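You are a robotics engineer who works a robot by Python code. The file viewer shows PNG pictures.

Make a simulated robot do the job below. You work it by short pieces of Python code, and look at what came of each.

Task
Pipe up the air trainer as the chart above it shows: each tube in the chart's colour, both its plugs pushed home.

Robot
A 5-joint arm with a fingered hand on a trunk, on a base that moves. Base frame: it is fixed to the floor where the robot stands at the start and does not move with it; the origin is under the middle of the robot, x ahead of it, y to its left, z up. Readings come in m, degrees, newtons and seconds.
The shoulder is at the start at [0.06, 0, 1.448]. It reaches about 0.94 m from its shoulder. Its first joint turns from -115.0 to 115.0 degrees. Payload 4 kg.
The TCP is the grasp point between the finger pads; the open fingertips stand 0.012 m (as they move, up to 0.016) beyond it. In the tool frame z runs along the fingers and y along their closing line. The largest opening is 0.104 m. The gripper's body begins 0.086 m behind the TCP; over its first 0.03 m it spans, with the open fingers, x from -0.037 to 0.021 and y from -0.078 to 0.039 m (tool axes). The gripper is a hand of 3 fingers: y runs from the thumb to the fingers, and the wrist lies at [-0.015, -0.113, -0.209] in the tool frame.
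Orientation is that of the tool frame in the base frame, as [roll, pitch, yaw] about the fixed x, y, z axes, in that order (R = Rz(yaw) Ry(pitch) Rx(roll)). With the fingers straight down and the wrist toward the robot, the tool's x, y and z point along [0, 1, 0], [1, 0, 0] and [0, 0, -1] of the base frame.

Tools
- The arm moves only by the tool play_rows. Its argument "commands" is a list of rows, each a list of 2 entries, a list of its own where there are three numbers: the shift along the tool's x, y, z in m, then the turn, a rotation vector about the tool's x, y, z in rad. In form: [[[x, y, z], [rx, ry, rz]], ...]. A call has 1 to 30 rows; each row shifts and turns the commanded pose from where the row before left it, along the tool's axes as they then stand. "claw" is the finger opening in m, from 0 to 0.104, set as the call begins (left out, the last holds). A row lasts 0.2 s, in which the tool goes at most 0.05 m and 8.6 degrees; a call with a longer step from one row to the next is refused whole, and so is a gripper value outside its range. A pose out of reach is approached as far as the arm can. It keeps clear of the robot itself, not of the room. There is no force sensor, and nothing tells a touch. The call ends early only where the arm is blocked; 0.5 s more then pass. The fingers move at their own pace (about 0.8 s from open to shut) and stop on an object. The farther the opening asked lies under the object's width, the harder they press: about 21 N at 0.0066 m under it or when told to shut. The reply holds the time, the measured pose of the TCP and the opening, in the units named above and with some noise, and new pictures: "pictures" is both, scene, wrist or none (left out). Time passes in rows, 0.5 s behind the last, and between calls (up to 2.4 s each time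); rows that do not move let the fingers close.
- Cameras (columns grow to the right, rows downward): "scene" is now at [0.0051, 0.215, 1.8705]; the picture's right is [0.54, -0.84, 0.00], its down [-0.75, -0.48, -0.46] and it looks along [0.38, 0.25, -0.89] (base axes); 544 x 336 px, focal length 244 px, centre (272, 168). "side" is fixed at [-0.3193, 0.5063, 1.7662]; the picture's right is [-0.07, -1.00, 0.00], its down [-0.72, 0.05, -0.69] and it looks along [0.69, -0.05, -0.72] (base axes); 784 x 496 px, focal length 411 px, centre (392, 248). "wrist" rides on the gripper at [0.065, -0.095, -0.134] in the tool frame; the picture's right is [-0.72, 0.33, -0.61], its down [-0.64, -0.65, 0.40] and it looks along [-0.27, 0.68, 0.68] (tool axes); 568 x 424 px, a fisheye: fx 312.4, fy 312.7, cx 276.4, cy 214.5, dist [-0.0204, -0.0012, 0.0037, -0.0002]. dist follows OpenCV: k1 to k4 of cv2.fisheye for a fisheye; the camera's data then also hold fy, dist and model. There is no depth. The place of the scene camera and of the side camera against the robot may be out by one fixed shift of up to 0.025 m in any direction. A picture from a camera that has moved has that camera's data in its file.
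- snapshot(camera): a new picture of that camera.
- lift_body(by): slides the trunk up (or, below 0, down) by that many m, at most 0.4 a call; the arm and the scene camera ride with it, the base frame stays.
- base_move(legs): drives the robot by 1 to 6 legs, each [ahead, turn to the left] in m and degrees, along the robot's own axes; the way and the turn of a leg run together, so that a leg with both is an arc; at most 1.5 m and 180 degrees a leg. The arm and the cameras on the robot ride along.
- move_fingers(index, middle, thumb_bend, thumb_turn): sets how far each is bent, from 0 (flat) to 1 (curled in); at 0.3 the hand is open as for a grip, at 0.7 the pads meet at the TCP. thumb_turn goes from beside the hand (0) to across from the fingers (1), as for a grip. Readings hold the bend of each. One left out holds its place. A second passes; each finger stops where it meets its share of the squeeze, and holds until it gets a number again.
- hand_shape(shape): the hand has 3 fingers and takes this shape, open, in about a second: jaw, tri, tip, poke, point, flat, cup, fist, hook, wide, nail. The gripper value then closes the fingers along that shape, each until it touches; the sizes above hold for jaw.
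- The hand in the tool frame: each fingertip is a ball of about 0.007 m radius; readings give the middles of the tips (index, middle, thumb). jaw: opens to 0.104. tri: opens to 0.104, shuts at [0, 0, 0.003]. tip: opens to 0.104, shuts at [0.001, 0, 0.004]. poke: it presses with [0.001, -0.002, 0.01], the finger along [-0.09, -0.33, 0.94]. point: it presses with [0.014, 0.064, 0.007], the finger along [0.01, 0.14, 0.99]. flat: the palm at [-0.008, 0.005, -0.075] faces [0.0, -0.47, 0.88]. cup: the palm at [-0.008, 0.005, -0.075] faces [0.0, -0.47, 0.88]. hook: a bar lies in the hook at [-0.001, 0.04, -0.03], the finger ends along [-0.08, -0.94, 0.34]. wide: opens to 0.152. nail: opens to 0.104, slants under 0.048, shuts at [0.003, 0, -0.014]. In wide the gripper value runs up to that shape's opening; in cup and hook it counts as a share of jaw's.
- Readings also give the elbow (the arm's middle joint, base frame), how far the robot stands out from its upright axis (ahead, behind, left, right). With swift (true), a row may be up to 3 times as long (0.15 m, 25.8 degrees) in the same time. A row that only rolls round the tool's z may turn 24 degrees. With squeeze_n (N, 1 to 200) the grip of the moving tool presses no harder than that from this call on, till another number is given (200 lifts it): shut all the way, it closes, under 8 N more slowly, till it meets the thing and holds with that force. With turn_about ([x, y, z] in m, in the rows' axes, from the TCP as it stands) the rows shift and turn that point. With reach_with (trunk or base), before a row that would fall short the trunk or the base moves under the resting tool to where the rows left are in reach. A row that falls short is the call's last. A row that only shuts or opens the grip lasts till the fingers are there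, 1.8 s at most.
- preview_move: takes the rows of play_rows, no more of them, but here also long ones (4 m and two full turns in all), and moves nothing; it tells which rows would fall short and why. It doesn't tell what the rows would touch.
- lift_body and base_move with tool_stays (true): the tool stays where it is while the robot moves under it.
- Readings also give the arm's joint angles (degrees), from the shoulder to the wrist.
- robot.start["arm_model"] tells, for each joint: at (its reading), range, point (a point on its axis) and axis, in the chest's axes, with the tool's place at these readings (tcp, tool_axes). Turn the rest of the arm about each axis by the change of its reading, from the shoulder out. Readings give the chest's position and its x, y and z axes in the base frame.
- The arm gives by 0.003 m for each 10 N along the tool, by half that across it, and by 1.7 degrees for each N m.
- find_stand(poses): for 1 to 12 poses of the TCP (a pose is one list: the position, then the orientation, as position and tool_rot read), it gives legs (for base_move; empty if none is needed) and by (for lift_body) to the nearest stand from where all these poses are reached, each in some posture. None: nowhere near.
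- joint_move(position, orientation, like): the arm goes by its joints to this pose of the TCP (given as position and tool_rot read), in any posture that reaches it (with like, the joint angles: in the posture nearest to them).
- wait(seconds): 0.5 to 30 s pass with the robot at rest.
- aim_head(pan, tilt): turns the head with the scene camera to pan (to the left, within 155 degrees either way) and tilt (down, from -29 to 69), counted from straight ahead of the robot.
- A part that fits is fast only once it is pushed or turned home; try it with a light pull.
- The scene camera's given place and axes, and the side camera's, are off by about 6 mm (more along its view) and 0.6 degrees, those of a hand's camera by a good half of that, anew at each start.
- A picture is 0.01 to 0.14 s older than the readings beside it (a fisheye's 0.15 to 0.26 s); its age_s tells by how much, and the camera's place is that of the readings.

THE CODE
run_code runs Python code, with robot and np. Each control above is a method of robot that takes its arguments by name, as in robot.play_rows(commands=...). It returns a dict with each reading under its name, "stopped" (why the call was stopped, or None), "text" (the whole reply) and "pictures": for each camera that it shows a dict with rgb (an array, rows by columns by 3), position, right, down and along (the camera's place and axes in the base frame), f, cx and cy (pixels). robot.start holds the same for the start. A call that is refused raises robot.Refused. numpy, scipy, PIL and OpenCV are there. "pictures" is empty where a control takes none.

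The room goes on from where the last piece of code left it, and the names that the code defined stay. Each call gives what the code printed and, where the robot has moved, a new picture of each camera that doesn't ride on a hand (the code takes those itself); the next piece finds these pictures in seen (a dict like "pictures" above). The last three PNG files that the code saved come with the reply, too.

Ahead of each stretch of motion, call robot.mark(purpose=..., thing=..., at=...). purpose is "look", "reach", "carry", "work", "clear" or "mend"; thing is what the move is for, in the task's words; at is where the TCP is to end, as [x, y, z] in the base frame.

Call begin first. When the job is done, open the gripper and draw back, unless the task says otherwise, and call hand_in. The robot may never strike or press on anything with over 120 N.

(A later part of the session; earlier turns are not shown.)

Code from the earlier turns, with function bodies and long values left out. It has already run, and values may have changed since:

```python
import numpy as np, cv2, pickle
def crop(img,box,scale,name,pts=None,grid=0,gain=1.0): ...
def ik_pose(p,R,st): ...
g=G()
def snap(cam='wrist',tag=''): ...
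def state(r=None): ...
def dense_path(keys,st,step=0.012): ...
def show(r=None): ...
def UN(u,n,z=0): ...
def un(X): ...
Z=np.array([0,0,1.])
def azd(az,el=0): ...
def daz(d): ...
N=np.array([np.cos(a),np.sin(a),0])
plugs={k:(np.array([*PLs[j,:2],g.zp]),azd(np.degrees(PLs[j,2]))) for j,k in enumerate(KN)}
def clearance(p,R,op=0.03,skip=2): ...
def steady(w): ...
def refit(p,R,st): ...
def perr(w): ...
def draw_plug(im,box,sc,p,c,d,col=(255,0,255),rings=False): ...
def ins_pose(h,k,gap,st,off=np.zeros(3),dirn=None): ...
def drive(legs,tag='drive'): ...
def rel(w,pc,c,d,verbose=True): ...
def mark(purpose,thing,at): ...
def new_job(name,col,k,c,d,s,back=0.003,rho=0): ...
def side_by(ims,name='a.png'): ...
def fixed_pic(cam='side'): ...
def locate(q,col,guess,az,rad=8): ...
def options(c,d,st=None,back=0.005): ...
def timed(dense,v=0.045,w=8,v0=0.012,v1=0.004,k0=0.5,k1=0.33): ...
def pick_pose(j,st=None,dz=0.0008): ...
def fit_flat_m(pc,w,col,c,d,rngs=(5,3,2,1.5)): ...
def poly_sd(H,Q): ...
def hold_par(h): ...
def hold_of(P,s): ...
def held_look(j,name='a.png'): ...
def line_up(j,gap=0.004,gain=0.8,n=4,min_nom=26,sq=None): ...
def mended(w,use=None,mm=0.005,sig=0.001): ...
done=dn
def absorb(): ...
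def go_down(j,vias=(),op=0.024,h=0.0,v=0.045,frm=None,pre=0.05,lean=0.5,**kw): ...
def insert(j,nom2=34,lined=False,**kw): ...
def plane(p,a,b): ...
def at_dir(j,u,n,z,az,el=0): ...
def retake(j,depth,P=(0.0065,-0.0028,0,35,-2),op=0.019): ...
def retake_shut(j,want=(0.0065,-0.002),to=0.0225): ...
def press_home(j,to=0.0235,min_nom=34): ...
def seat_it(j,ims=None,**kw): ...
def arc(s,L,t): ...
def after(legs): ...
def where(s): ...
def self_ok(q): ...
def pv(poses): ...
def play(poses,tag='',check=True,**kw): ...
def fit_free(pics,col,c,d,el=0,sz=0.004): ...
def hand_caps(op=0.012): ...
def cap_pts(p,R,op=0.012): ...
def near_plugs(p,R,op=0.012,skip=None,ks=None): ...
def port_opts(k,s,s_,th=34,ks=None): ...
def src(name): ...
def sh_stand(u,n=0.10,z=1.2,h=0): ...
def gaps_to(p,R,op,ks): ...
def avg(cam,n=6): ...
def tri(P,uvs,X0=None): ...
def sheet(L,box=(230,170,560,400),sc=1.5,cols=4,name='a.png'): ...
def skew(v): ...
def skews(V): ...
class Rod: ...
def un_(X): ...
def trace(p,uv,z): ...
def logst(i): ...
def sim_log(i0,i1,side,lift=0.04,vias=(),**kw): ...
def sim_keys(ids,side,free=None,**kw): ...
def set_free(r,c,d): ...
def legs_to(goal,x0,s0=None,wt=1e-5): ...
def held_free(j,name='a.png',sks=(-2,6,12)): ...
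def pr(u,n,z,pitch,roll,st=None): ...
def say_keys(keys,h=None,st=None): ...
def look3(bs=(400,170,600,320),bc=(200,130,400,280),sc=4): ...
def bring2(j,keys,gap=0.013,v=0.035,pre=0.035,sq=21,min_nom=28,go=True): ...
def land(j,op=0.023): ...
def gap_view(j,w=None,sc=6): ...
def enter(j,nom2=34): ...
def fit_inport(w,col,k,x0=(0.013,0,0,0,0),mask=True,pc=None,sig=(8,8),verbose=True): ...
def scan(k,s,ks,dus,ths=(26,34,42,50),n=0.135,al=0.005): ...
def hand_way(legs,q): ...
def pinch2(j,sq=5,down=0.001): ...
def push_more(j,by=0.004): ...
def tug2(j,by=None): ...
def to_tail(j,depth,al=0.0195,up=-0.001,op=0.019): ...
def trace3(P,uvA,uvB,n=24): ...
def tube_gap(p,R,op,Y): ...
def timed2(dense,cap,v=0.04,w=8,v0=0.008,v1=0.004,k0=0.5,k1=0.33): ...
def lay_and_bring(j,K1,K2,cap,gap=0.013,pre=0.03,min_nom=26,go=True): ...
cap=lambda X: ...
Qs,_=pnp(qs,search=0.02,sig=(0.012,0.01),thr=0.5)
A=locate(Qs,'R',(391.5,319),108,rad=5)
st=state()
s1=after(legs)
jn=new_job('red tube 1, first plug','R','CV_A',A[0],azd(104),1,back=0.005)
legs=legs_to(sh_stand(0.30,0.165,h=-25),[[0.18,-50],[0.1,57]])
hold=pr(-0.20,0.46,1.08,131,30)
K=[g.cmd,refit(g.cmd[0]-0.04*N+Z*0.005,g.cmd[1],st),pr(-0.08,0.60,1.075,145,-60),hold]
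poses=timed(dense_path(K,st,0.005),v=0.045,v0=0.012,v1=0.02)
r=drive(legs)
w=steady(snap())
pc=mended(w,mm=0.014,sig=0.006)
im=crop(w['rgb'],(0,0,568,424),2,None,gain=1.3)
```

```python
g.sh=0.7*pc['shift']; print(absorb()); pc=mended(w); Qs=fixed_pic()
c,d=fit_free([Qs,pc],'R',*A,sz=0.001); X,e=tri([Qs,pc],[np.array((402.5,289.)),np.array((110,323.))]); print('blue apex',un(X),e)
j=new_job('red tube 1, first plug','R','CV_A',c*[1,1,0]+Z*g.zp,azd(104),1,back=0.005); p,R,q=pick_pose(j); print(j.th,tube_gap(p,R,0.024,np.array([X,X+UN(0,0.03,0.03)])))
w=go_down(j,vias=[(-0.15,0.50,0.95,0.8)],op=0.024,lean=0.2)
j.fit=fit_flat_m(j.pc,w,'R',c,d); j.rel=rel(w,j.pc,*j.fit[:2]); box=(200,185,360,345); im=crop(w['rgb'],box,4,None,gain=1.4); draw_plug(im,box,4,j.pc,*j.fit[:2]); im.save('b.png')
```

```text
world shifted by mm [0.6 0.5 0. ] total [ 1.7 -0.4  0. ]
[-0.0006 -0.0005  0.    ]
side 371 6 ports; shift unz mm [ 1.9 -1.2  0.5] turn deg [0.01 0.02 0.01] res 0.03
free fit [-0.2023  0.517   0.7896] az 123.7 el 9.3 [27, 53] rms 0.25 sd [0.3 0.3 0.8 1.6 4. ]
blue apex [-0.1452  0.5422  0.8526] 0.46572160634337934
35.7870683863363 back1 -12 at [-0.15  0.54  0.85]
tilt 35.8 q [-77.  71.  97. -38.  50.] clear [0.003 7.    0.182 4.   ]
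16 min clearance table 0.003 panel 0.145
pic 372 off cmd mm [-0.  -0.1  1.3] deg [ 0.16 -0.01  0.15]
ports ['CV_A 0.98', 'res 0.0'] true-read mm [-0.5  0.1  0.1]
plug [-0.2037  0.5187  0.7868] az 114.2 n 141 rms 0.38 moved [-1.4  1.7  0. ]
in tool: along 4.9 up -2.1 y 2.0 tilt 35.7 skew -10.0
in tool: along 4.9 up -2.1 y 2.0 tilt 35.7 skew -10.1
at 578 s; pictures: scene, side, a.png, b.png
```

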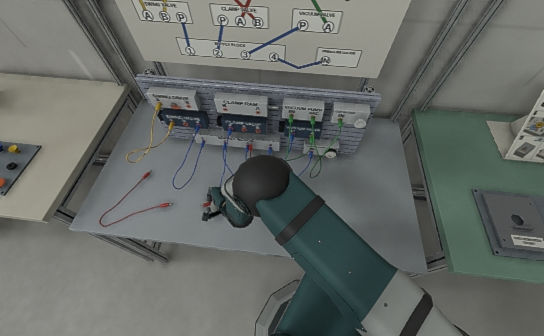

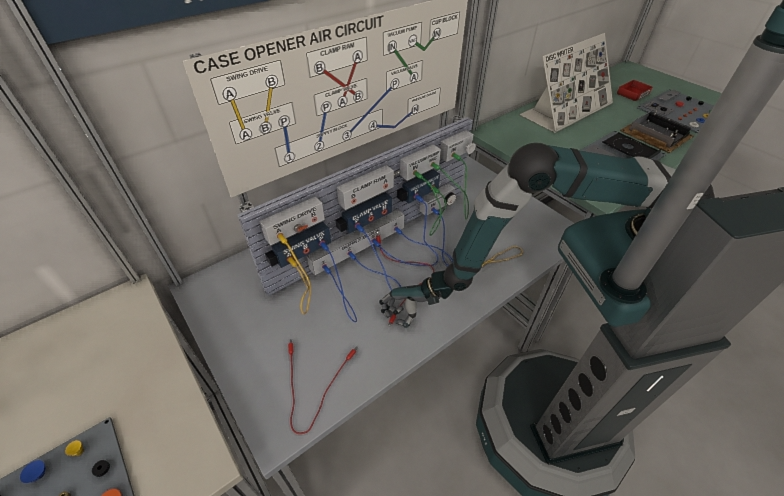

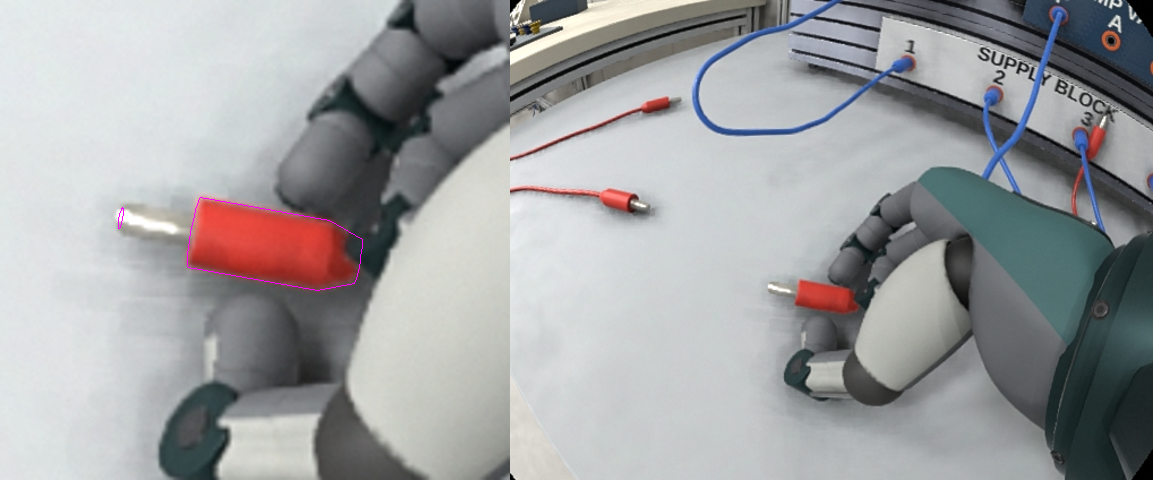

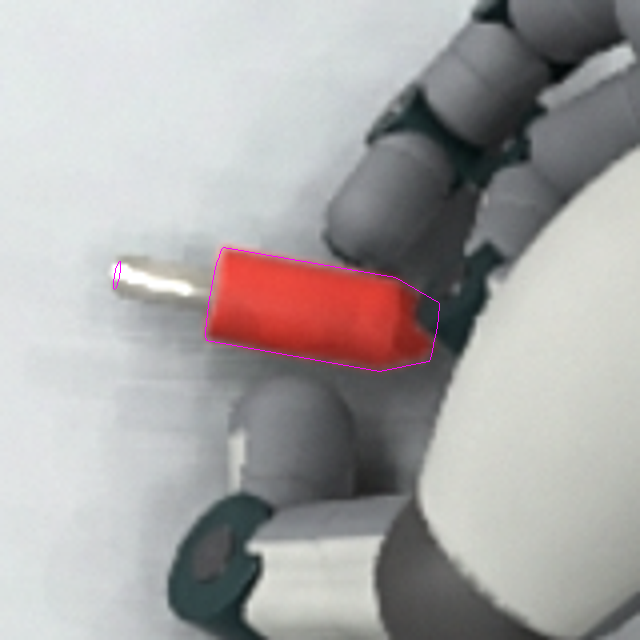

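```python
pinch2(j,down=0.0012); j.h=hold_of([hold_par(j.h)[0]+0.001,-0.0045,0,27,-2],1); st=state(); g.off=np.array([0.001,0,-0.0013])
K1=[refit(g.cmd[0]+Z*0.035-0.01*N,g.cmd[1],st)]+[pr(*a) for a in ((-0.15,0.49,0.93,133,62),(-0.06,0.505,1.13,122,98),(-0.045,0.51,1.24,114,114),(-0.17,0.505,1.262,108,120),(-0.29,0.51,1.245,108,120))]
K2=[pr(*a) for a in ((-0.21,0.515,1.17,116,122),(-0.085,0.55,1.04,132,132),(-0.085,0.645,0.965,150,141))]
cap=lambda X:0.02 if X[2]>1.19 and X[0]>-0.1 else 0.03 if X[2]>1.19 else 0.04
poses=lay_and_bring(j,K1,K2,cap,go=False,min_nom=27)
w=lay_and_bring(j,K1,K2,cap,min_nom=27)
```

```text
closed to 0.0164 over cmd 1.7 mm
26 19 min clearance table 0.012 panel 0.016
   [-0.204  0.507  0.809] q [-78.  65. 102. -37.  51.] az 106 el 9
   [-0.15  0.49  0.93] q [-76.  42. 122. -32.  62.] az 95 el 14
   [-0.06   0.505  1.13 ] q [-68.   8. 143. -29.  98.] az 56 el 37
   [-0.045  0.51   1.24 ] q [-67.  -8. 144. -22. 114.] az 35 el 46
   [-0.17   0.505  1.262] q [-77.   6. 129. -28. 120.] az 35 el 50
   [-0.29   0.51   1.245] q [-83.  22. 110. -24. 120.] az 41 el 50
   [-0.21   0.515  1.17 ] q [-79.  20. 123. -27. 122.] az 37 el 42
   [-0.085  0.55   1.04 ] q [-69.  26. 132. -26. 132.] az 19 el 24
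   [-0.085  0.645  0.965] q [-63.  41. 108.   2. 141.] az 8 el 6
   [-0.101  0.724  0.927] q [-60.  54.  85.  16. 147.] az 0 el 0
[] []
26 19 min clearance table 0.012 panel 0.016
t 589.8 tcp unz [-0.1012  0.7209  0.9246] err mm (u,n,z) [-0.4 -3.2 -2.1] rot err [0.16 0.15 0.03] w 0.0054 q [-60.5  54.   85.5  15.7 146.7] chest [ 0.2462 -0.1689  8.6325  1.1993]
held: along 5.9 up -4.0 y -0.1 tilt 21.4 skew -2.8 n 115 rms 0.25 w 0.0054
   pic 373 tip-port mm [  4.2 -10.8   2. ] cmd [  3.7 -11.7   1.1] az -4.2 el 3.8 ['CR_A 0.94', 'CV_A 0.95', 'CV_B 0.95', 'res 0.5'] true-read [0.8 2.6 2.3]
at 590 s; pictures: scene, side, a.png
```

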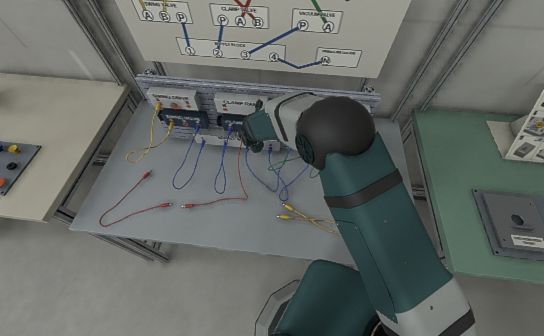

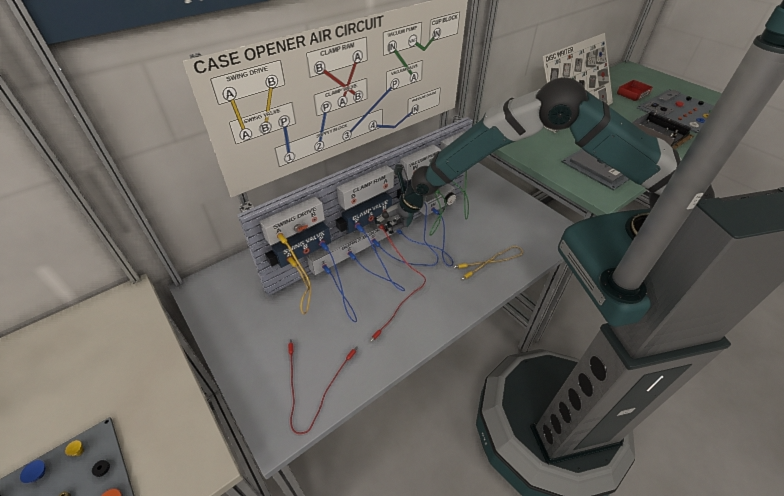

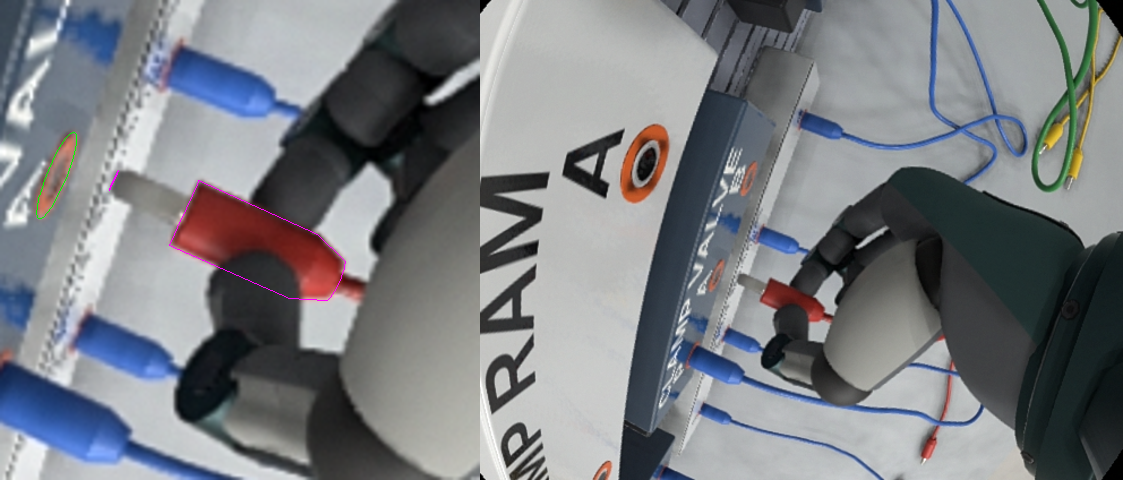

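```python
for n_ in ['insert','line_up','enter','nudge_in','retake','retake_shut','seat_it','push_more','absorb','tug2','let_go']:
    try:
        src(n_)
    except Exception as e:
        print(n_, e)
```

```text
at 590 s; pictures: none, as the robot has not moved
```

```python
for n_ in ['insert','line_up','enter','nudge_in','retake','retake_shut','seat_it','push_more','absorb','tug2','let_go']:
    try:
        print(src(n_))
    except Exception as e:
        print(n_, e)
```

```text
('lib38.py', "def insert(j,nom2=34,lined=False,**kw):\n    ims=[j.im]\n    if not lined:\n        if np.any(absorb()): j.e=tip_err(j.w,j.h,j.k,verbose=False)\n        line_up(j,**kw); ims.append(j.im)\n    if j.n<30 or j.rms>0.42 or np.abs(j.e*LAT).max()>0.0032 or j.e[1]>-0.0005 or mended(j.w)['nseen']<2: print('CHECK the line-up'); side_by(ims); return False\n    old=j.off.copy(); j.off=(cmd_tip(j.h,j.k)-j.e)*LAT; j.off=old+0.85*(j.off-old); g.off=0.5*g.off+0.5*j.off; print('off',np.round(1e3*j.off,1)); start_in(j,nom2); ims.append(j.im)\n    ok=lambda:np.abs(j.xi[1:3]).max()<9 and np.abs(j.xi[3:]).max()<0.0012 and j.n>30 and (j.hp[0]-CT)@e_of(j.hp[1])>-0.0078\n    if 0.0012<j.xi[0]<0.003 and ok(): nudge_in(j); ims.append(j.im)\n    if j.xi[0]<0.003 or not ok(): print('CHECK the entry'); side_by([i.resize((380,380)) for i in ims]); return False\n    return seat_it(j,ims)")
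('lib28.py', "def line_up(j,gap=0.004,gain=0.8,n=4,min_nom=26,sq=None):\n    st=state(); j.off=gain*(cmd_tip(j.h,j.k)-j.e)*LAT; P=hold_par(j.h); j.nom=max(P[3],min_nom)\n    mark('work','push '+j.name+' into '+j.k,ins_pose(hold_of([*P[:3],34,P[4]],j.s),j.k,-0.014,st)[0]); kw={} if sq is None else dict(claw=0.0,squeeze_n=sq)\n    poses=blend(mouth_pose(j,P,j.nom,gap,j.off),n,st); print(path_clear(poses,0.012)); play(poses+[poses[-1]]*2,'near '+j.k,pictures='none',**kw); return held_look(j,None)")
('lib55.py', "def enter(j,nom2=34):\n    old=j.off.copy(); j.off=(cmd_tip(j.h,j.k)-j.e)*LAT; j.off=old+0.85*(j.off-old); print('off',np.round(1e3*j.off,1)); start_in(j,nom2); side_by([j.im,gap_view(j).resize((600,480))])")
('lib38.py', "def nudge_in(j,by=0.0042):\n    st=state(); p,R=g.cmd; poses=[refit(p+N*x,R,st) for x in (0,0,by/3,2*by/3,by,by,by)]\n    play(poses,'push '+j.k,claw=0.0,squeeze_n=21,pictures='none'); return port_look(j,(j.xi[0]+0.003,j.xi[1],j.xi[2],0,0),sig=(8,8))")
('lib41.py', "def retake(j,depth,P=(0.0065,-0.0028,0,35,-2),op=0.019):\n    st=state(); j.h=hold_of(P,j.s); goal=ins_pose(j.h,j.k,-depth,st,UN(*j.off)); mark('mend','take '+j.name+' anew for the push',goal[0])\n    first=refit(g.cmd[0]-0.003*N,g.cmd[1],st); play([first,first,refit((first[0]+goal[0])/2,goal[1],st),goal,goal,goal],'retake '+j.k,claw=op,pictures='none')\n    return port_look(j,(depth,0,0,0,0),'a.png',sig=(2,2))")
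('lib42.py', "def retake_shut(j,want=(0.0065,-0.002),to=0.0225):\n    st=state(); ct,dt=j.hp; dl=ct-(CT+want[0]*dt+want[1]*e_of(dt)); goal=refit(g.cmd[0]+g.cmd[1]@dl,g.cmd[1],st); print('shift',np.round(1e3*un(goal[0]-g.cmd[0]),1))\n    mark('work','push '+j.name+' home in '+j.k,goal[0]+0.003*N)\n    play([goal,goal],'centre '+j.k,pictures='none'); play([goal],'shut '+j.k,claw=0.0,squeeze_n=21,pictures='none'); play([goal]*2,'shut '+j.k,pictures='none')\n    return port_look(j,j.xi,sig=(2,2))")
('lib42.py', "def seat_it(j,ims=None,**kw):\n    ims=[i.resize((384,384)) for i in (ims or [j.im])[-2:]]; press_home(j,**kw); ims.append(gap_view(j))\n    if j.xi[0]>0.0135 and j.n>30:\n        tug(j); ims.append(gap_view(j))\n        if j.xi[0]>0.0134: done[j.k]=j.col; print('HOME',j.k)\n    side_by(ims); return j.k in done")
('lib58.py', "def push_more(j,by=0.004):\n    st=state(); p,R=g.cmd; poses=[refit(p+N*x,R,st) for x in (by/2,by,by,by)]\n    play(poses,'push '+j.k,pictures='none'); print('   behind cmd %.1f mm, w %.4f'%(-1e3*(meas()[0]-g.cmd[0])@N,g.last['grip_width']),g.last['fingertips'])\n    return port_look(j,(0.0135,0,0,0,0),sig=(2,2))")
('lib36.py', 'def absorb():\n    """move the map by the lasting offset between readings and pictures"""\n    v=g.sh*[1,1,0]\n    if np.linalg.norm(v)>0.0007: shift_world(-v); g.sh=g.sh-v; return un(v)\n    return np.zeros(3)')
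('lib58.py', 'def tug2(j,by=None):\n    """light pull, measured from where the hand really stands"""\n    st=state(); p,R=g.cmd; lag=-(meas()[0]-p)@N; by=by or lag+0.0065; mark(\'work\',\'light pull on \'+j.name,p-by*N)\n    play([refit(p-N*by*f,R,st) for f in (1/3,2/3,1,1,1)],\'tug \'+j.k,pictures=\'none\'); print(\'   ahead of cmd %.1f mm, w %.4f\'%(1e3*(meas()[0]-g.cmd[0])@N,g.last[\'grip_width\']),g.last[\'fingertips\'])\n    return port_look(j,(0.0135,0,0,0,0),sig=(3,3))')
('lib24.py', "def let_go(j,op=0.024,e=0.035,back=0.025,extra=()):\n    K=off_keys(j,e,back)+list(extra); mark('clear',j.name+' in '+j.k,K[-1][0])\n    poses=[K[0]]*2+timed(dense_path(K,state(),0.004),v=0.035,v0=0.006,v1=0.02); print('let go',len(poses),path_clear(poses,op))\n    play(poses,'off '+j.k,claw=op,squeeze_n=5,pictures='none'); j.w=steady(snap(tag='seated '+j.k)); return j.w")
at 590 s; pictures: none, as the robot has not moved
```

```python
def S(*names):
    for n_ in names:
        try:
            r=src(n_); print('#',r[0]); print(r[1])
        except Exception as e:
            print(n_, 'ERR', e)
S('held_look','start_in','port_look','press_home','tug','gap_view','mouth_pose','ins_pose','hold_of','hold_par','tip_err','cmd_tip','mended','steady','snap','play','refit','state','side_by')
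```

```text
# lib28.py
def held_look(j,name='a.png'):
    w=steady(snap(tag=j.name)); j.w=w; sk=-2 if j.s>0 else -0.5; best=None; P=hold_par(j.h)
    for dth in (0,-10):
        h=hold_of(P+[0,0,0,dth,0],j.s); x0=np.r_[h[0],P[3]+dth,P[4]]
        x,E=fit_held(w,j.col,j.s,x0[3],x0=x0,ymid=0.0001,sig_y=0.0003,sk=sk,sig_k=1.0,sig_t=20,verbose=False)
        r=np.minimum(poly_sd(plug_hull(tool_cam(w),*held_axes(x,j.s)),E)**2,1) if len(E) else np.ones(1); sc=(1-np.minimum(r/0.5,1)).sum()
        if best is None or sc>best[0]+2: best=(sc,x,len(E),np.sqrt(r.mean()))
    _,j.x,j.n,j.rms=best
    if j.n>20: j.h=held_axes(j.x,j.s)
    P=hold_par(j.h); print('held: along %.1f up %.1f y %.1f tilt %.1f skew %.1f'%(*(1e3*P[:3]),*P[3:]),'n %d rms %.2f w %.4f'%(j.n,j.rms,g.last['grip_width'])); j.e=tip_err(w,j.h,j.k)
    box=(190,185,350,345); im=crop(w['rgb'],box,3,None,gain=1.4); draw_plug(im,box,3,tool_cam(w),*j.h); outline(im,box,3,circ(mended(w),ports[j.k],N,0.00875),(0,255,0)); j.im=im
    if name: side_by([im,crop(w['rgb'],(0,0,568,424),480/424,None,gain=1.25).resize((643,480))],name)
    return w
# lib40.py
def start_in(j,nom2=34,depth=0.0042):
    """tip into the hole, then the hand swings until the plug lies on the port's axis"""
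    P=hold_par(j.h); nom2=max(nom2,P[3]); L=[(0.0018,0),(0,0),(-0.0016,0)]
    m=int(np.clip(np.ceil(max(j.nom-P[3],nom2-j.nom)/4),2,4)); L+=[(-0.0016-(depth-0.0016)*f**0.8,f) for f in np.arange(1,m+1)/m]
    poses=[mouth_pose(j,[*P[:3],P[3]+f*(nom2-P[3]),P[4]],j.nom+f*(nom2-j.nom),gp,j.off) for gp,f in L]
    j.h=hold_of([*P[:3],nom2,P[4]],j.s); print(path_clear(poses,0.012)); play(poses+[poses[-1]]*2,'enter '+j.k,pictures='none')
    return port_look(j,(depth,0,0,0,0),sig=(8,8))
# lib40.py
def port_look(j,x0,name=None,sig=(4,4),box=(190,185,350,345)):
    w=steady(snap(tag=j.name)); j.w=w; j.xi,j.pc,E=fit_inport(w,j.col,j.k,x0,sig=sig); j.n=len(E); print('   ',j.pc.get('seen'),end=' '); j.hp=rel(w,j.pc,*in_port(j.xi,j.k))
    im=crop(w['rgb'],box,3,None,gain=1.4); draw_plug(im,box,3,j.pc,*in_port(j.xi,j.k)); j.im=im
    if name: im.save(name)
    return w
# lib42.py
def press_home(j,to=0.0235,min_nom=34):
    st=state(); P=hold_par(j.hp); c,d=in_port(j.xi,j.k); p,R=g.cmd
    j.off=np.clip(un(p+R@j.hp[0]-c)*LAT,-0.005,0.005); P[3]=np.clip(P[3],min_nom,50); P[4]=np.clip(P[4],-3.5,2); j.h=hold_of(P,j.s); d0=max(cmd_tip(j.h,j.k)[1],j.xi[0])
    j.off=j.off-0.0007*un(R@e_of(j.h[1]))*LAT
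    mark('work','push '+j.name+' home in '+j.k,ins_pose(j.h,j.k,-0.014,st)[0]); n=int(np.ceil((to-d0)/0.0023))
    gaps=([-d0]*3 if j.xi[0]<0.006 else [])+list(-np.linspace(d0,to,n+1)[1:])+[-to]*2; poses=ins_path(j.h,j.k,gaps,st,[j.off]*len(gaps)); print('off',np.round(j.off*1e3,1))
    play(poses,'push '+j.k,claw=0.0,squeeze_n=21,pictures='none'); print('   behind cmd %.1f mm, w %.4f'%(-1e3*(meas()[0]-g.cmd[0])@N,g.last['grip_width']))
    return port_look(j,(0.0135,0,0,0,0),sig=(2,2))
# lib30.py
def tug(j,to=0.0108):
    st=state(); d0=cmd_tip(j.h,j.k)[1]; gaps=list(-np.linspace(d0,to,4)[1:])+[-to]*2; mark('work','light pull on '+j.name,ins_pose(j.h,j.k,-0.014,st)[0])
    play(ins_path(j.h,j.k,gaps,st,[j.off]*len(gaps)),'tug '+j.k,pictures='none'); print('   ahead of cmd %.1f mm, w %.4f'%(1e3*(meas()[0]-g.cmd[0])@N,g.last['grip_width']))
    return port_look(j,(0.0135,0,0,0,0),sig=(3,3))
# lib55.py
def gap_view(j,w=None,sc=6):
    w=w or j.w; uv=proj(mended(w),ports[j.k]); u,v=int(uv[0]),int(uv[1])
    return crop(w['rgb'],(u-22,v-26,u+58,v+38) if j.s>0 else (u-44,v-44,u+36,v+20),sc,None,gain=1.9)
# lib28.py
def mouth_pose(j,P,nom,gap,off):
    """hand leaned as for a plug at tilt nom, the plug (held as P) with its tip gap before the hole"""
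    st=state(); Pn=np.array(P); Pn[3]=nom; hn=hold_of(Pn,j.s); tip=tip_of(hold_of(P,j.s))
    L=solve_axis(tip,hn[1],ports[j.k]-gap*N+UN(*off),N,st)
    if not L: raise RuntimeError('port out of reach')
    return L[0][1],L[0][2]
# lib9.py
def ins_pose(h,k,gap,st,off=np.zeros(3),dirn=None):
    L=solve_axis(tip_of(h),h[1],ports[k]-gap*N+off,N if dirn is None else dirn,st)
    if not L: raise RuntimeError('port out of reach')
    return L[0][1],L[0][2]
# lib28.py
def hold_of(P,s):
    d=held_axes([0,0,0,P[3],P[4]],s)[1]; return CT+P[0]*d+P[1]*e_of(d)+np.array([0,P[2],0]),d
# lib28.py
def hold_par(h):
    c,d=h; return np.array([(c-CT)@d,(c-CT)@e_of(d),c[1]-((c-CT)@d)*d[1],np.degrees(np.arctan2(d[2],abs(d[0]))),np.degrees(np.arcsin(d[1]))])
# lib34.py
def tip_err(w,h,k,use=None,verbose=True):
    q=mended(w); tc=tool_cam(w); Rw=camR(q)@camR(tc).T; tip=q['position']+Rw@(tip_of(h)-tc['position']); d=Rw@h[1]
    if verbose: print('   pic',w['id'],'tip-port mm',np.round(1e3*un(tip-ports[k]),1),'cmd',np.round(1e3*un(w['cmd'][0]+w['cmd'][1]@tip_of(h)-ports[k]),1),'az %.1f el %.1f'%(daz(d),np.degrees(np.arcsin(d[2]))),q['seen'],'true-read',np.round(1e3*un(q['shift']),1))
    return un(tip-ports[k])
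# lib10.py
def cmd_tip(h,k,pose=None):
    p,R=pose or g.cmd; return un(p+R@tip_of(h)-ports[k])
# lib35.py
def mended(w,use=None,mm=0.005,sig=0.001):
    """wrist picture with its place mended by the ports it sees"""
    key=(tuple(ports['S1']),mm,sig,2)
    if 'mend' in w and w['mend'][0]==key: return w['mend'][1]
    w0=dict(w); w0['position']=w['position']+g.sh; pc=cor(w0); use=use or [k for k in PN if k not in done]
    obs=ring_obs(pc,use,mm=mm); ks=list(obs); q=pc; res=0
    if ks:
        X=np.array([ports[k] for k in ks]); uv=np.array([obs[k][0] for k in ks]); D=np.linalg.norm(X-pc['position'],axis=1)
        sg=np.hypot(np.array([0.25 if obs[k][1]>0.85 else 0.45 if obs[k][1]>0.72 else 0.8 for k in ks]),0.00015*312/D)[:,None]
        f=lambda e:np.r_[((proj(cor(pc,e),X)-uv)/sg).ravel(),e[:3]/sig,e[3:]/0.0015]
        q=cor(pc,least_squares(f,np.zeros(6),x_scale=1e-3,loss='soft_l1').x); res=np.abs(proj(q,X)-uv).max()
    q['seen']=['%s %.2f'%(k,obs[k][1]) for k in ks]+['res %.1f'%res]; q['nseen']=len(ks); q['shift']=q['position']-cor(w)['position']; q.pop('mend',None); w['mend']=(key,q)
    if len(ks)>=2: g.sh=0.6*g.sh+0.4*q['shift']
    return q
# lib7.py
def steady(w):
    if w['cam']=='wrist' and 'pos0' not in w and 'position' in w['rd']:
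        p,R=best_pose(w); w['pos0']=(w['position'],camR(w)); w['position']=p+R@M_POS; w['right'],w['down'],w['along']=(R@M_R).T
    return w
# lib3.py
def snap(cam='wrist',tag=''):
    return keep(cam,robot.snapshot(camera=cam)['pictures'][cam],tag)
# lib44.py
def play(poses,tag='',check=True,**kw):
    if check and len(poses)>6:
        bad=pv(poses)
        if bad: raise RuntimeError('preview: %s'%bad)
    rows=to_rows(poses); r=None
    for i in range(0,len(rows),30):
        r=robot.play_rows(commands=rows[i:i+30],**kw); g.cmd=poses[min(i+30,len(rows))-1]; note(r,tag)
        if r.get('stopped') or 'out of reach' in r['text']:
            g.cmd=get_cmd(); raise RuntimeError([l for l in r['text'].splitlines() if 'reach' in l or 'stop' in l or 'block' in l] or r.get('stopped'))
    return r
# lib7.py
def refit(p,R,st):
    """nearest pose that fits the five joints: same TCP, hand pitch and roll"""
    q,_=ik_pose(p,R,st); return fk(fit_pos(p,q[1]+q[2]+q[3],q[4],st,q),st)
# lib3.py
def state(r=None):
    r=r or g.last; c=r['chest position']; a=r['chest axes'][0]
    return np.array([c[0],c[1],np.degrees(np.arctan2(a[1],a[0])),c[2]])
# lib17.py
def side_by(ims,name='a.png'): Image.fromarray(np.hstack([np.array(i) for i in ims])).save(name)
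at 590 s; pictures: none, as the robot has not moved
```

```python
S('new_job','options','go_down','land','pinch2','bring2','lay_and_bring','pr','say_keys','fixed_pic','locate','fit_free','port_opts','scan','near_plugs','tube_gap','path_clear')
```

```text
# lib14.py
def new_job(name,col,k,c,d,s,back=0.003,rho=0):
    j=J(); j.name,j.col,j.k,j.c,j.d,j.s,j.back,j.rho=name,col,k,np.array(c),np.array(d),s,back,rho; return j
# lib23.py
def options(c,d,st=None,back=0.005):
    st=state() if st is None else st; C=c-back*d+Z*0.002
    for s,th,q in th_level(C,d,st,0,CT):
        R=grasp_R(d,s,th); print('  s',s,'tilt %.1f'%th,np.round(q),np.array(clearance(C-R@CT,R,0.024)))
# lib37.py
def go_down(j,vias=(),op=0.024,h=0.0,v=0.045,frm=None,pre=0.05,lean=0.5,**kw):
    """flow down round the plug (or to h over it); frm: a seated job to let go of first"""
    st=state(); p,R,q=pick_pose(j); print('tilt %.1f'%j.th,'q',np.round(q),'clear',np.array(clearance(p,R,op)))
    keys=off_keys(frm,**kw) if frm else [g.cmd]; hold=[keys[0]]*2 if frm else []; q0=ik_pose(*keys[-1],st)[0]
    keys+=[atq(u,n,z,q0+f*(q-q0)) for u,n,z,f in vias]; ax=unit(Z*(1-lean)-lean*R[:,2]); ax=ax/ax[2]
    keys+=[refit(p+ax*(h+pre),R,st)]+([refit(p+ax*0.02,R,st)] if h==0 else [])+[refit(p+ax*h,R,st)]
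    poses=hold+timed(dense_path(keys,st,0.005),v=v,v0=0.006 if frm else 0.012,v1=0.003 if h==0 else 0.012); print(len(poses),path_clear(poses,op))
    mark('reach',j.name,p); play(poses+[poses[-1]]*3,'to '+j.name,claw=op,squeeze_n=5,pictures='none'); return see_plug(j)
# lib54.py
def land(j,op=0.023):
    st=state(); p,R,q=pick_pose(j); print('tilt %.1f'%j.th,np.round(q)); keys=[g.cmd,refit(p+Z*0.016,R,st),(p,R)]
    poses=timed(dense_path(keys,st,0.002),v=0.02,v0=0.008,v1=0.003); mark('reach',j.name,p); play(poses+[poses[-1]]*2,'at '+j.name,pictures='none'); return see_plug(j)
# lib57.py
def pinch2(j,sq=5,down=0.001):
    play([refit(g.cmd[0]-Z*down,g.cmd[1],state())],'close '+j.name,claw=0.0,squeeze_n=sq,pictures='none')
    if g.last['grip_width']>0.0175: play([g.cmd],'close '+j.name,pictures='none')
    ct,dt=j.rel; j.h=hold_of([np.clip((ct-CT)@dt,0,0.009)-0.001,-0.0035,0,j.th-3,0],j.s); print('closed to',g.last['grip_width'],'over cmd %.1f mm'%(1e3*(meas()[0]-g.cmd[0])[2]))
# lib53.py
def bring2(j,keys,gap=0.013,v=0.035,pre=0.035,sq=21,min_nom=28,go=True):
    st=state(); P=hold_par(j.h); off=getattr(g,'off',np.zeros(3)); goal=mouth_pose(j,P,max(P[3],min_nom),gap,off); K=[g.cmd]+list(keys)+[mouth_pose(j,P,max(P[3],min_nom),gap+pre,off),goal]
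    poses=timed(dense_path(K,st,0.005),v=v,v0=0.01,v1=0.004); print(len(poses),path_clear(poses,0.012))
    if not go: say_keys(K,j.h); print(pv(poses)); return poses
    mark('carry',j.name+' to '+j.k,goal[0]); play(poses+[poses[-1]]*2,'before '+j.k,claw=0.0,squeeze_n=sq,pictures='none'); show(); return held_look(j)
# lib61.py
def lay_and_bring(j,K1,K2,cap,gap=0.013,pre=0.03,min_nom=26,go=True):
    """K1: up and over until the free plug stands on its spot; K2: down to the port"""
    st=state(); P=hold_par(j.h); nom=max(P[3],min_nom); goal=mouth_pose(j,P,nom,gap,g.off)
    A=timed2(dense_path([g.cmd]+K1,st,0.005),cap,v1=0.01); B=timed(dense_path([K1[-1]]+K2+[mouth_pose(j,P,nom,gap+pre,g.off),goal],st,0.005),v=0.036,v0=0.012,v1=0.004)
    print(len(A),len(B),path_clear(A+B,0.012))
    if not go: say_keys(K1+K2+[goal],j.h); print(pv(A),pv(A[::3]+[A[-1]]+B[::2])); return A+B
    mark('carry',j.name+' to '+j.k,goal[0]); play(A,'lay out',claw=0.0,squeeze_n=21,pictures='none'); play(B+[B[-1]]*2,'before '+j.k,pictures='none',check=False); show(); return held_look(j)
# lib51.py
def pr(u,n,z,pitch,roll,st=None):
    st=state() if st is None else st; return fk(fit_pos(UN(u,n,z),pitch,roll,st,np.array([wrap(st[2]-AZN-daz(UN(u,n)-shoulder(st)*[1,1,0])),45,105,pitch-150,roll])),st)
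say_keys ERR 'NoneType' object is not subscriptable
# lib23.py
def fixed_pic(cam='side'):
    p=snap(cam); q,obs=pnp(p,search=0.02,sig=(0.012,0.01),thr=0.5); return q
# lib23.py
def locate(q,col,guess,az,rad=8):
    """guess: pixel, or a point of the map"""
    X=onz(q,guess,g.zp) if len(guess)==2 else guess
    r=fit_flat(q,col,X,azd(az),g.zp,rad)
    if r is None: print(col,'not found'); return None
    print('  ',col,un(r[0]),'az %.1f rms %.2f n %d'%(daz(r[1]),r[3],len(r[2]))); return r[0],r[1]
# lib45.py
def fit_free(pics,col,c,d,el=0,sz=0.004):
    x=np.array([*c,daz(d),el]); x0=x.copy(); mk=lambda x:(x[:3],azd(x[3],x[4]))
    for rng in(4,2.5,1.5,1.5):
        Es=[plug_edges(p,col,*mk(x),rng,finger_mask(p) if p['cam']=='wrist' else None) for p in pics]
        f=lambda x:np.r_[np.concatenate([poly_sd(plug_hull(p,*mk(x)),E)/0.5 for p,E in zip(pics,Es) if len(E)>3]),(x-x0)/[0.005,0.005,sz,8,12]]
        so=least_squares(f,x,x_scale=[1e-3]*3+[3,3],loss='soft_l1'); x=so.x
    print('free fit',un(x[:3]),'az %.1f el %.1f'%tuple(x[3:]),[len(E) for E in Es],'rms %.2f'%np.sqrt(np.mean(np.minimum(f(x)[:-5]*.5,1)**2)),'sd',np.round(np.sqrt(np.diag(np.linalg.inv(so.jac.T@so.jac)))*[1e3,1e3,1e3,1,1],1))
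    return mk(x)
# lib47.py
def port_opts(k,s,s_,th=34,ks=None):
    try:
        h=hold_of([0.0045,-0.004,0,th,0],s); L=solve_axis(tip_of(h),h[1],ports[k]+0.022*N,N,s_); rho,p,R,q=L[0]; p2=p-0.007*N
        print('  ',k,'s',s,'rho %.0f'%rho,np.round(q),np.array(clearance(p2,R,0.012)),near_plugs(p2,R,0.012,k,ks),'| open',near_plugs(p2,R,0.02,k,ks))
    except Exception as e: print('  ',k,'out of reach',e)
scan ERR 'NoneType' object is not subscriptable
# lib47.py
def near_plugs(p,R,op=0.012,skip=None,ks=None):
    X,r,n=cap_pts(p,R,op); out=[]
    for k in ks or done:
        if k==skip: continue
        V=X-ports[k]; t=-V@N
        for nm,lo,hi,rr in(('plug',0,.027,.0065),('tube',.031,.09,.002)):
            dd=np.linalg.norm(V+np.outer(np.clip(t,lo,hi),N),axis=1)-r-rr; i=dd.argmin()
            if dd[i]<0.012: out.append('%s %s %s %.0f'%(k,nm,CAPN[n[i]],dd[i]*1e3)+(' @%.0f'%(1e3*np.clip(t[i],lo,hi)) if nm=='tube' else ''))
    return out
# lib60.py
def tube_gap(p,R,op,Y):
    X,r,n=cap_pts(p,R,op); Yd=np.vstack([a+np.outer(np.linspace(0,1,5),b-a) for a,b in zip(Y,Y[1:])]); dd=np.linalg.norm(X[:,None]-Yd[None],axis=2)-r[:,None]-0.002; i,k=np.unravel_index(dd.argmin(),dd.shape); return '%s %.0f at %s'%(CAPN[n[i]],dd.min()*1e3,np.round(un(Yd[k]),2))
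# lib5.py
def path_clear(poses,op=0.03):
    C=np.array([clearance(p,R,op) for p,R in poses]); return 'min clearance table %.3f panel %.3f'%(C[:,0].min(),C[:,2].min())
at 590 s; pictures: none, as the robot has not moved
```

```python
print(j.name,j.k,j.s,'g.sh',np.round(1e3*un(g.sh),1),'g.off',np.round(1e3*g.off,1)); w=held_look(j)
```

```text
red tube 1, first plug CV_A 1 g.sh [0.3 1.  1.2] g.off [ 1.   0.  -1.3]
held: along 6.0 up -3.9 y -0.1 tilt 21.2 skew -2.9 n 115 rms 0.26 w 0.0054
   pic 374 tip-port mm [  4.4 -10.8   2.3] cmd [  3.8 -11.7   1.4] az -4.3 el 4.1 ['CR_A 0.95', 'CV_A 0.96', 'CV_B 0.96', 'res 0.4'] true-read [0.8 2.7 2.3]
at 590 s; pictures: a.png
```

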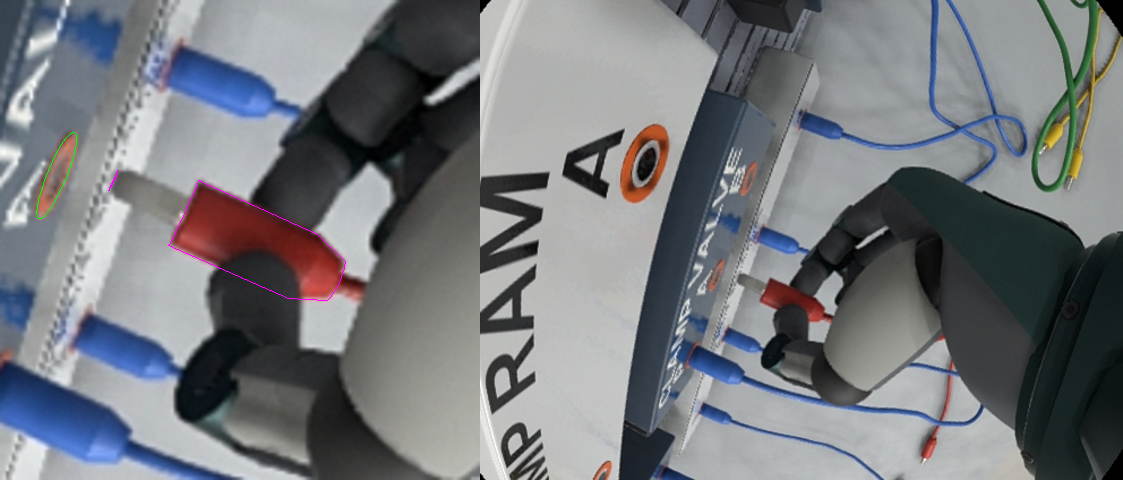

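```python
w=line_up(j,min_nom=27); side_by([j.im,gap_view(j).resize((600,480))])
```

```text
min clearance table 0.120 panel 0.007
held: along 6.0 up -3.9 y -0.1 tilt 20.9 skew -3.2 n 115 rms 0.24 w 0.0054
   pic 375 tip-port mm [-0.8 -2.6  0. ] cmd [-0.4 -4.  -0.5] az -5.0 el 3.6 ['CR_A 0.97', 'CV_A 0.93', 'CV_B 0.96', 'res 0.4'] true-read [0.6 2.1 1.6]
at 591 s; pictures: scene, side, a.png
```

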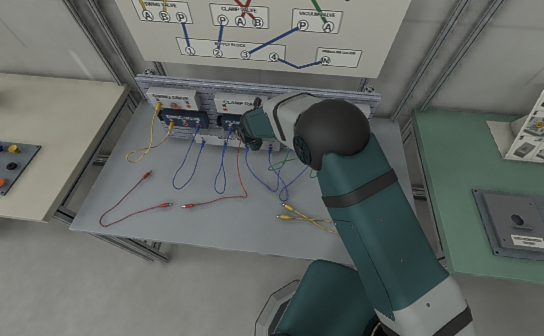

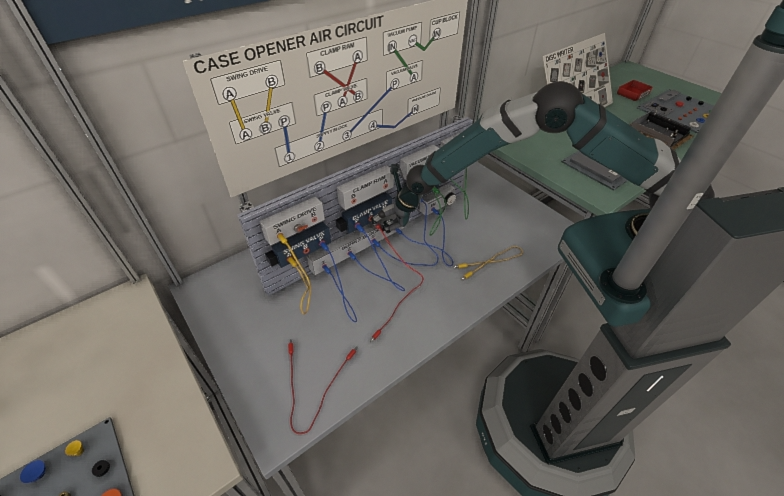

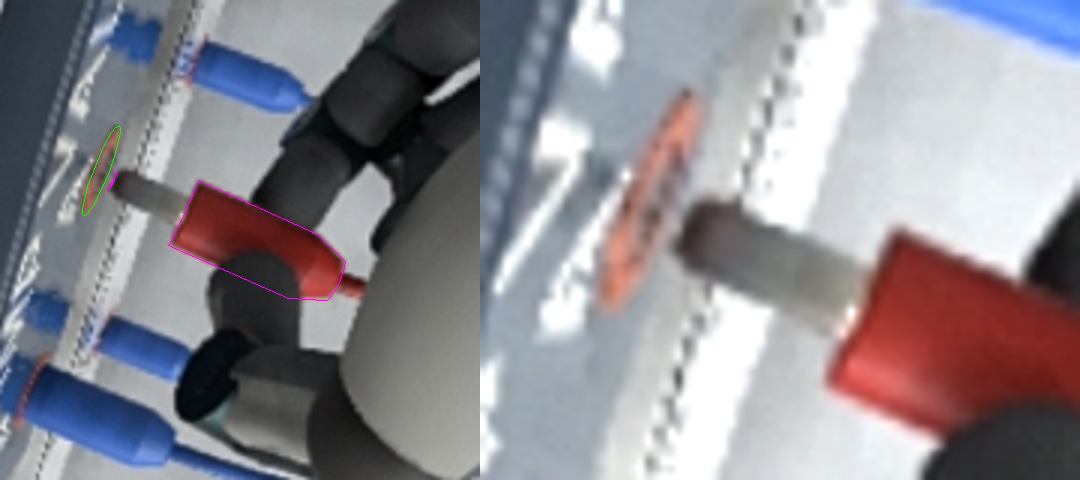

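```python
enter(j,34)
```

```text
off [ 0.3  0.  -0.6]
min clearance table 0.117 panel 0.001
pic 376 CV_A depth 4.6 mm az 1.7 el -1.6 off [-0.2  0. ] n 109 rms 0.25 sd [0.1 0.5 0.8]
    ['CR_A 0.96', 'CV_B 0.98', 'res 0.1'] in tool: along 5.6 up -3.9 y -0.1 tilt 36.1 skew -2.8
at 593 s; pictures: scene, side, a.png
```

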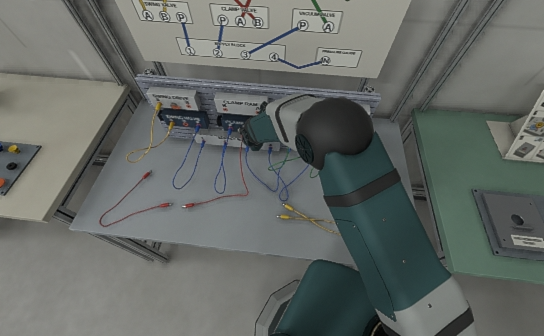

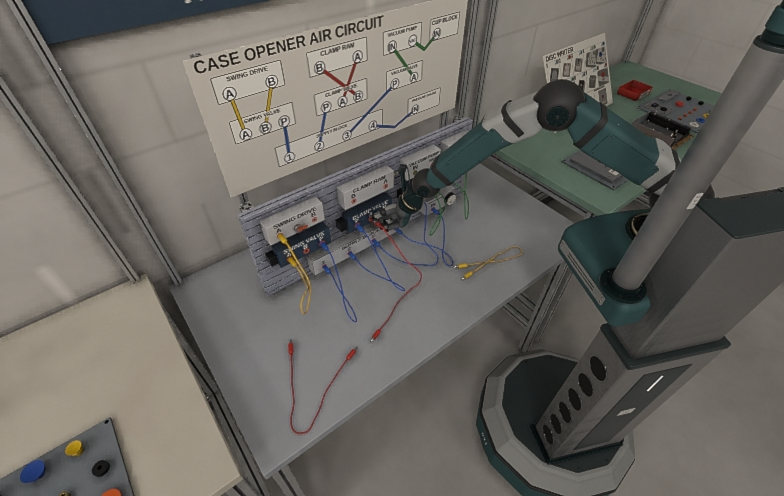

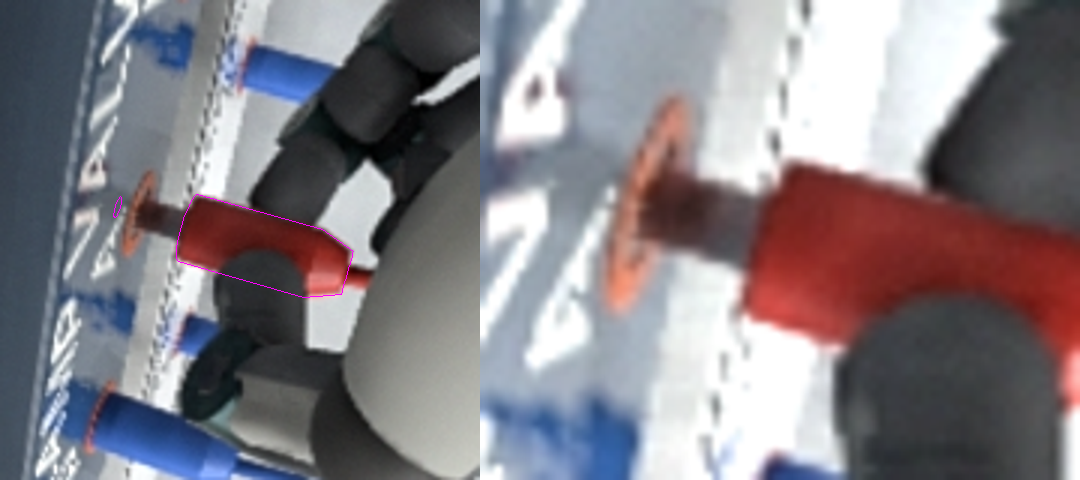

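```python
print(np.array(clearance(*g.cmd,0.012)))
for nom in (34,36,38,40):
    P=hold_par(j.hp); P[3]=nom; h=hold_of(P,j.s); p,R=ins_pose(h,j.k,-0.0145,state()); print(nom,np.array(clearance(p,R,0.012)),near_plugs(p,R,0.012,j.k))
S('clearance')
```

```text
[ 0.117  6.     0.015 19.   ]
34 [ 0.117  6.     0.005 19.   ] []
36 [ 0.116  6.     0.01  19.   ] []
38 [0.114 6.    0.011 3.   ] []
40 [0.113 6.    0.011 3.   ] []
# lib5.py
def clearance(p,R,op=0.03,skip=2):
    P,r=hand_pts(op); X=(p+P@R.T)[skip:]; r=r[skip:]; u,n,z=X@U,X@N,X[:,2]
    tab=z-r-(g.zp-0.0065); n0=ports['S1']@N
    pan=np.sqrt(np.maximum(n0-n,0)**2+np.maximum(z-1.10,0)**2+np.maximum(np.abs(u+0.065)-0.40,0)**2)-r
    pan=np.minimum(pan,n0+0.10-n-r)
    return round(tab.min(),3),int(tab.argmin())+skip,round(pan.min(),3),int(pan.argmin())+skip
at 593 s; pictures: none, as the robot has not moved
```

```python
print(seat_it(j,min_nom=36))
```

```text
off [-0.8 -0.  -1.9]
   behind cmd 7.0 mm, w 0.0053
pic 377 CV_A depth 14.4 mm az -0.3 el 2.5 off [0.3 0.7] n 94 rms 0.41 sd [0.1 1.  1.9]
    ['CR_A 0.97', 'CV_B 0.97', 'res 0.1'] in tool: along 1.7 up -3.6 y -0.7 tilt 34.8 skew -5.2
   ahead of cmd 2.8 mm, w 0.0035
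pic 378 CV_A depth 14.4 mm az 1.4 el -4.1 off [0.2 1.4] n 81 rms 0.33 sd [0.1 1.8 3.1]
    ['CR_A 0.97', 'CV_B 0.96', 'res 0.2'] in tool: along 4.7 up -2.3 y -2.0 tilt 39.3 skew 0.1
HOME CV_A
True
at 597 s; pictures: scene, side, a.png
```

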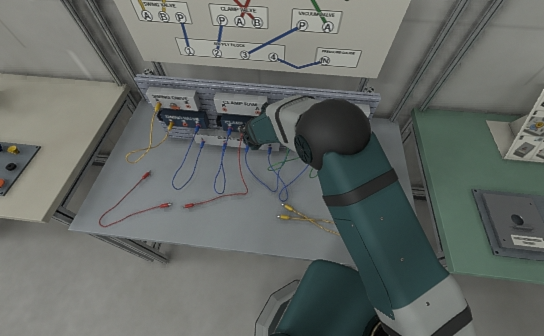

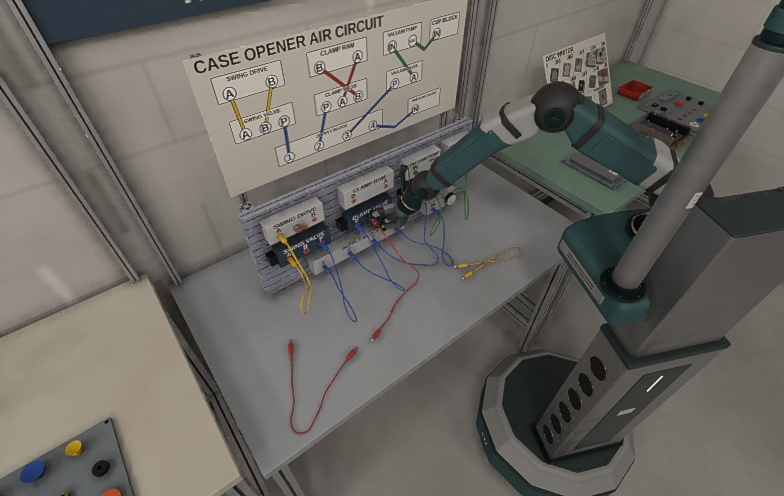

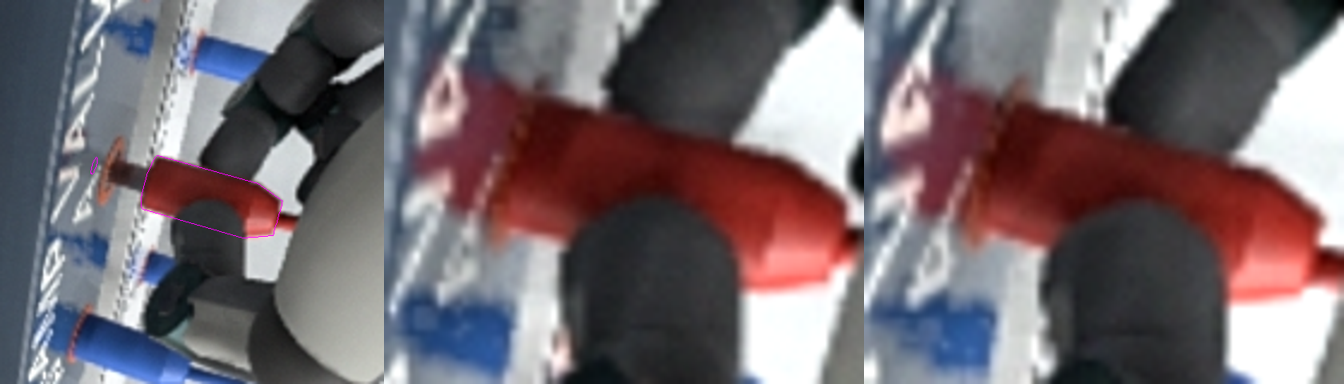

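```python
Qs=fixed_pic()
r=locate(Qs,'red',(376,336),100); plugs['R2b']=r
r1b=locate(Qs,'red',(352,355),-70); r1a=locate(Qs,'red',(291,348),-28)
options(*plugs['R2b'])
port_opts('CR_A',1,state())
S('see_plug','pick_pose','off_keys','atq')
im=crop(Qs['rgb'],(260,190,470,370),5,None,gain=1.3); im.save('a.png')
```

```text
side 379 4 ports; shift unz mm [ 1.5 -1.4  0.9] turn deg [-0.01 -0.    0.01] res 0.04
Traceback (most recent call last):
  File "code290", line 2, in <module>
    r=locate(Qs,'red',(376,336),100); plugs['R2b']=r
KeyError: 'red'
at 597 s; pictures: none, as the robot has not moved
```

```python
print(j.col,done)
Qs=fixed_pic()
r=locate(Qs,j.col,(376,336),100); plugs['R2b']=r
r1b=locate(Qs,j.col,(352,355),-70); r1a=locate(Qs,j.col,(291,348),-28)
options(*plugs['R2b'])
port_opts('CR_A',1,state())
S('see_plug','pick_pose','off_keys','atq')
im=crop(Qs['rgb'],(260,190,470,370),5,None,gain=1.3); im.save('a.png')
```

```text
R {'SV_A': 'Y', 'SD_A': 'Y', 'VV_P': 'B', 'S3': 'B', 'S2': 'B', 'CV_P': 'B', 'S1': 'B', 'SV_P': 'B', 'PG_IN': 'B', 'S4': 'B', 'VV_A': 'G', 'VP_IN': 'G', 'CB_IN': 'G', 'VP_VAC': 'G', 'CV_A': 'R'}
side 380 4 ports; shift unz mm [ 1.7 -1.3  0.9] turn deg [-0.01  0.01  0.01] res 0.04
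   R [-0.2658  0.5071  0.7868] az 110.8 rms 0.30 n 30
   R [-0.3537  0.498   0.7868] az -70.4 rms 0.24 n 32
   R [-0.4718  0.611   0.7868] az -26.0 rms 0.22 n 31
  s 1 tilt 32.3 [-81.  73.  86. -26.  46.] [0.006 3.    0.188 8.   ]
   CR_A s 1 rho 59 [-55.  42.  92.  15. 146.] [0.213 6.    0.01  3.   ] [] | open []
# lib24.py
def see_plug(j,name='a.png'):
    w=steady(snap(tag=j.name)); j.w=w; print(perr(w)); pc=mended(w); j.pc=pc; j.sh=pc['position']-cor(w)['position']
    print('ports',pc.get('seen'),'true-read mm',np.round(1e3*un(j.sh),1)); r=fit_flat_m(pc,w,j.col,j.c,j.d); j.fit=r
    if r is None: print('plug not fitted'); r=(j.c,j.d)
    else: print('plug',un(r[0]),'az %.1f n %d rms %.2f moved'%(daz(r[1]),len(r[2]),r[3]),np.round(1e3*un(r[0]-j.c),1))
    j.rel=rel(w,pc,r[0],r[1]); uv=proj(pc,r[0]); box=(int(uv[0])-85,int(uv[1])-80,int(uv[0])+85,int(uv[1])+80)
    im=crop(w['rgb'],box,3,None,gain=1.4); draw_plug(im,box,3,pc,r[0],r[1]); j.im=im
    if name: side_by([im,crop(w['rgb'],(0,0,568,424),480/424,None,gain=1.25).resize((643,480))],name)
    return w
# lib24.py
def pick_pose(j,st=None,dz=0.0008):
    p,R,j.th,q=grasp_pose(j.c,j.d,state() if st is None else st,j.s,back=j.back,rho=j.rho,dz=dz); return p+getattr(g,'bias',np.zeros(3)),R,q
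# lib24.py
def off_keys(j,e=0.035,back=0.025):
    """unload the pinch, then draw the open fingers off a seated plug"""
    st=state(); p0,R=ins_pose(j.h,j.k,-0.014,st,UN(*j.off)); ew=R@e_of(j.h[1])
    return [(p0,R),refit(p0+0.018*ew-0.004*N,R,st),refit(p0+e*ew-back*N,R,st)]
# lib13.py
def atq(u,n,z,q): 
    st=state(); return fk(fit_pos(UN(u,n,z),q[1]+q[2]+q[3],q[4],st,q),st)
at 597 s; pictures: a.png
```

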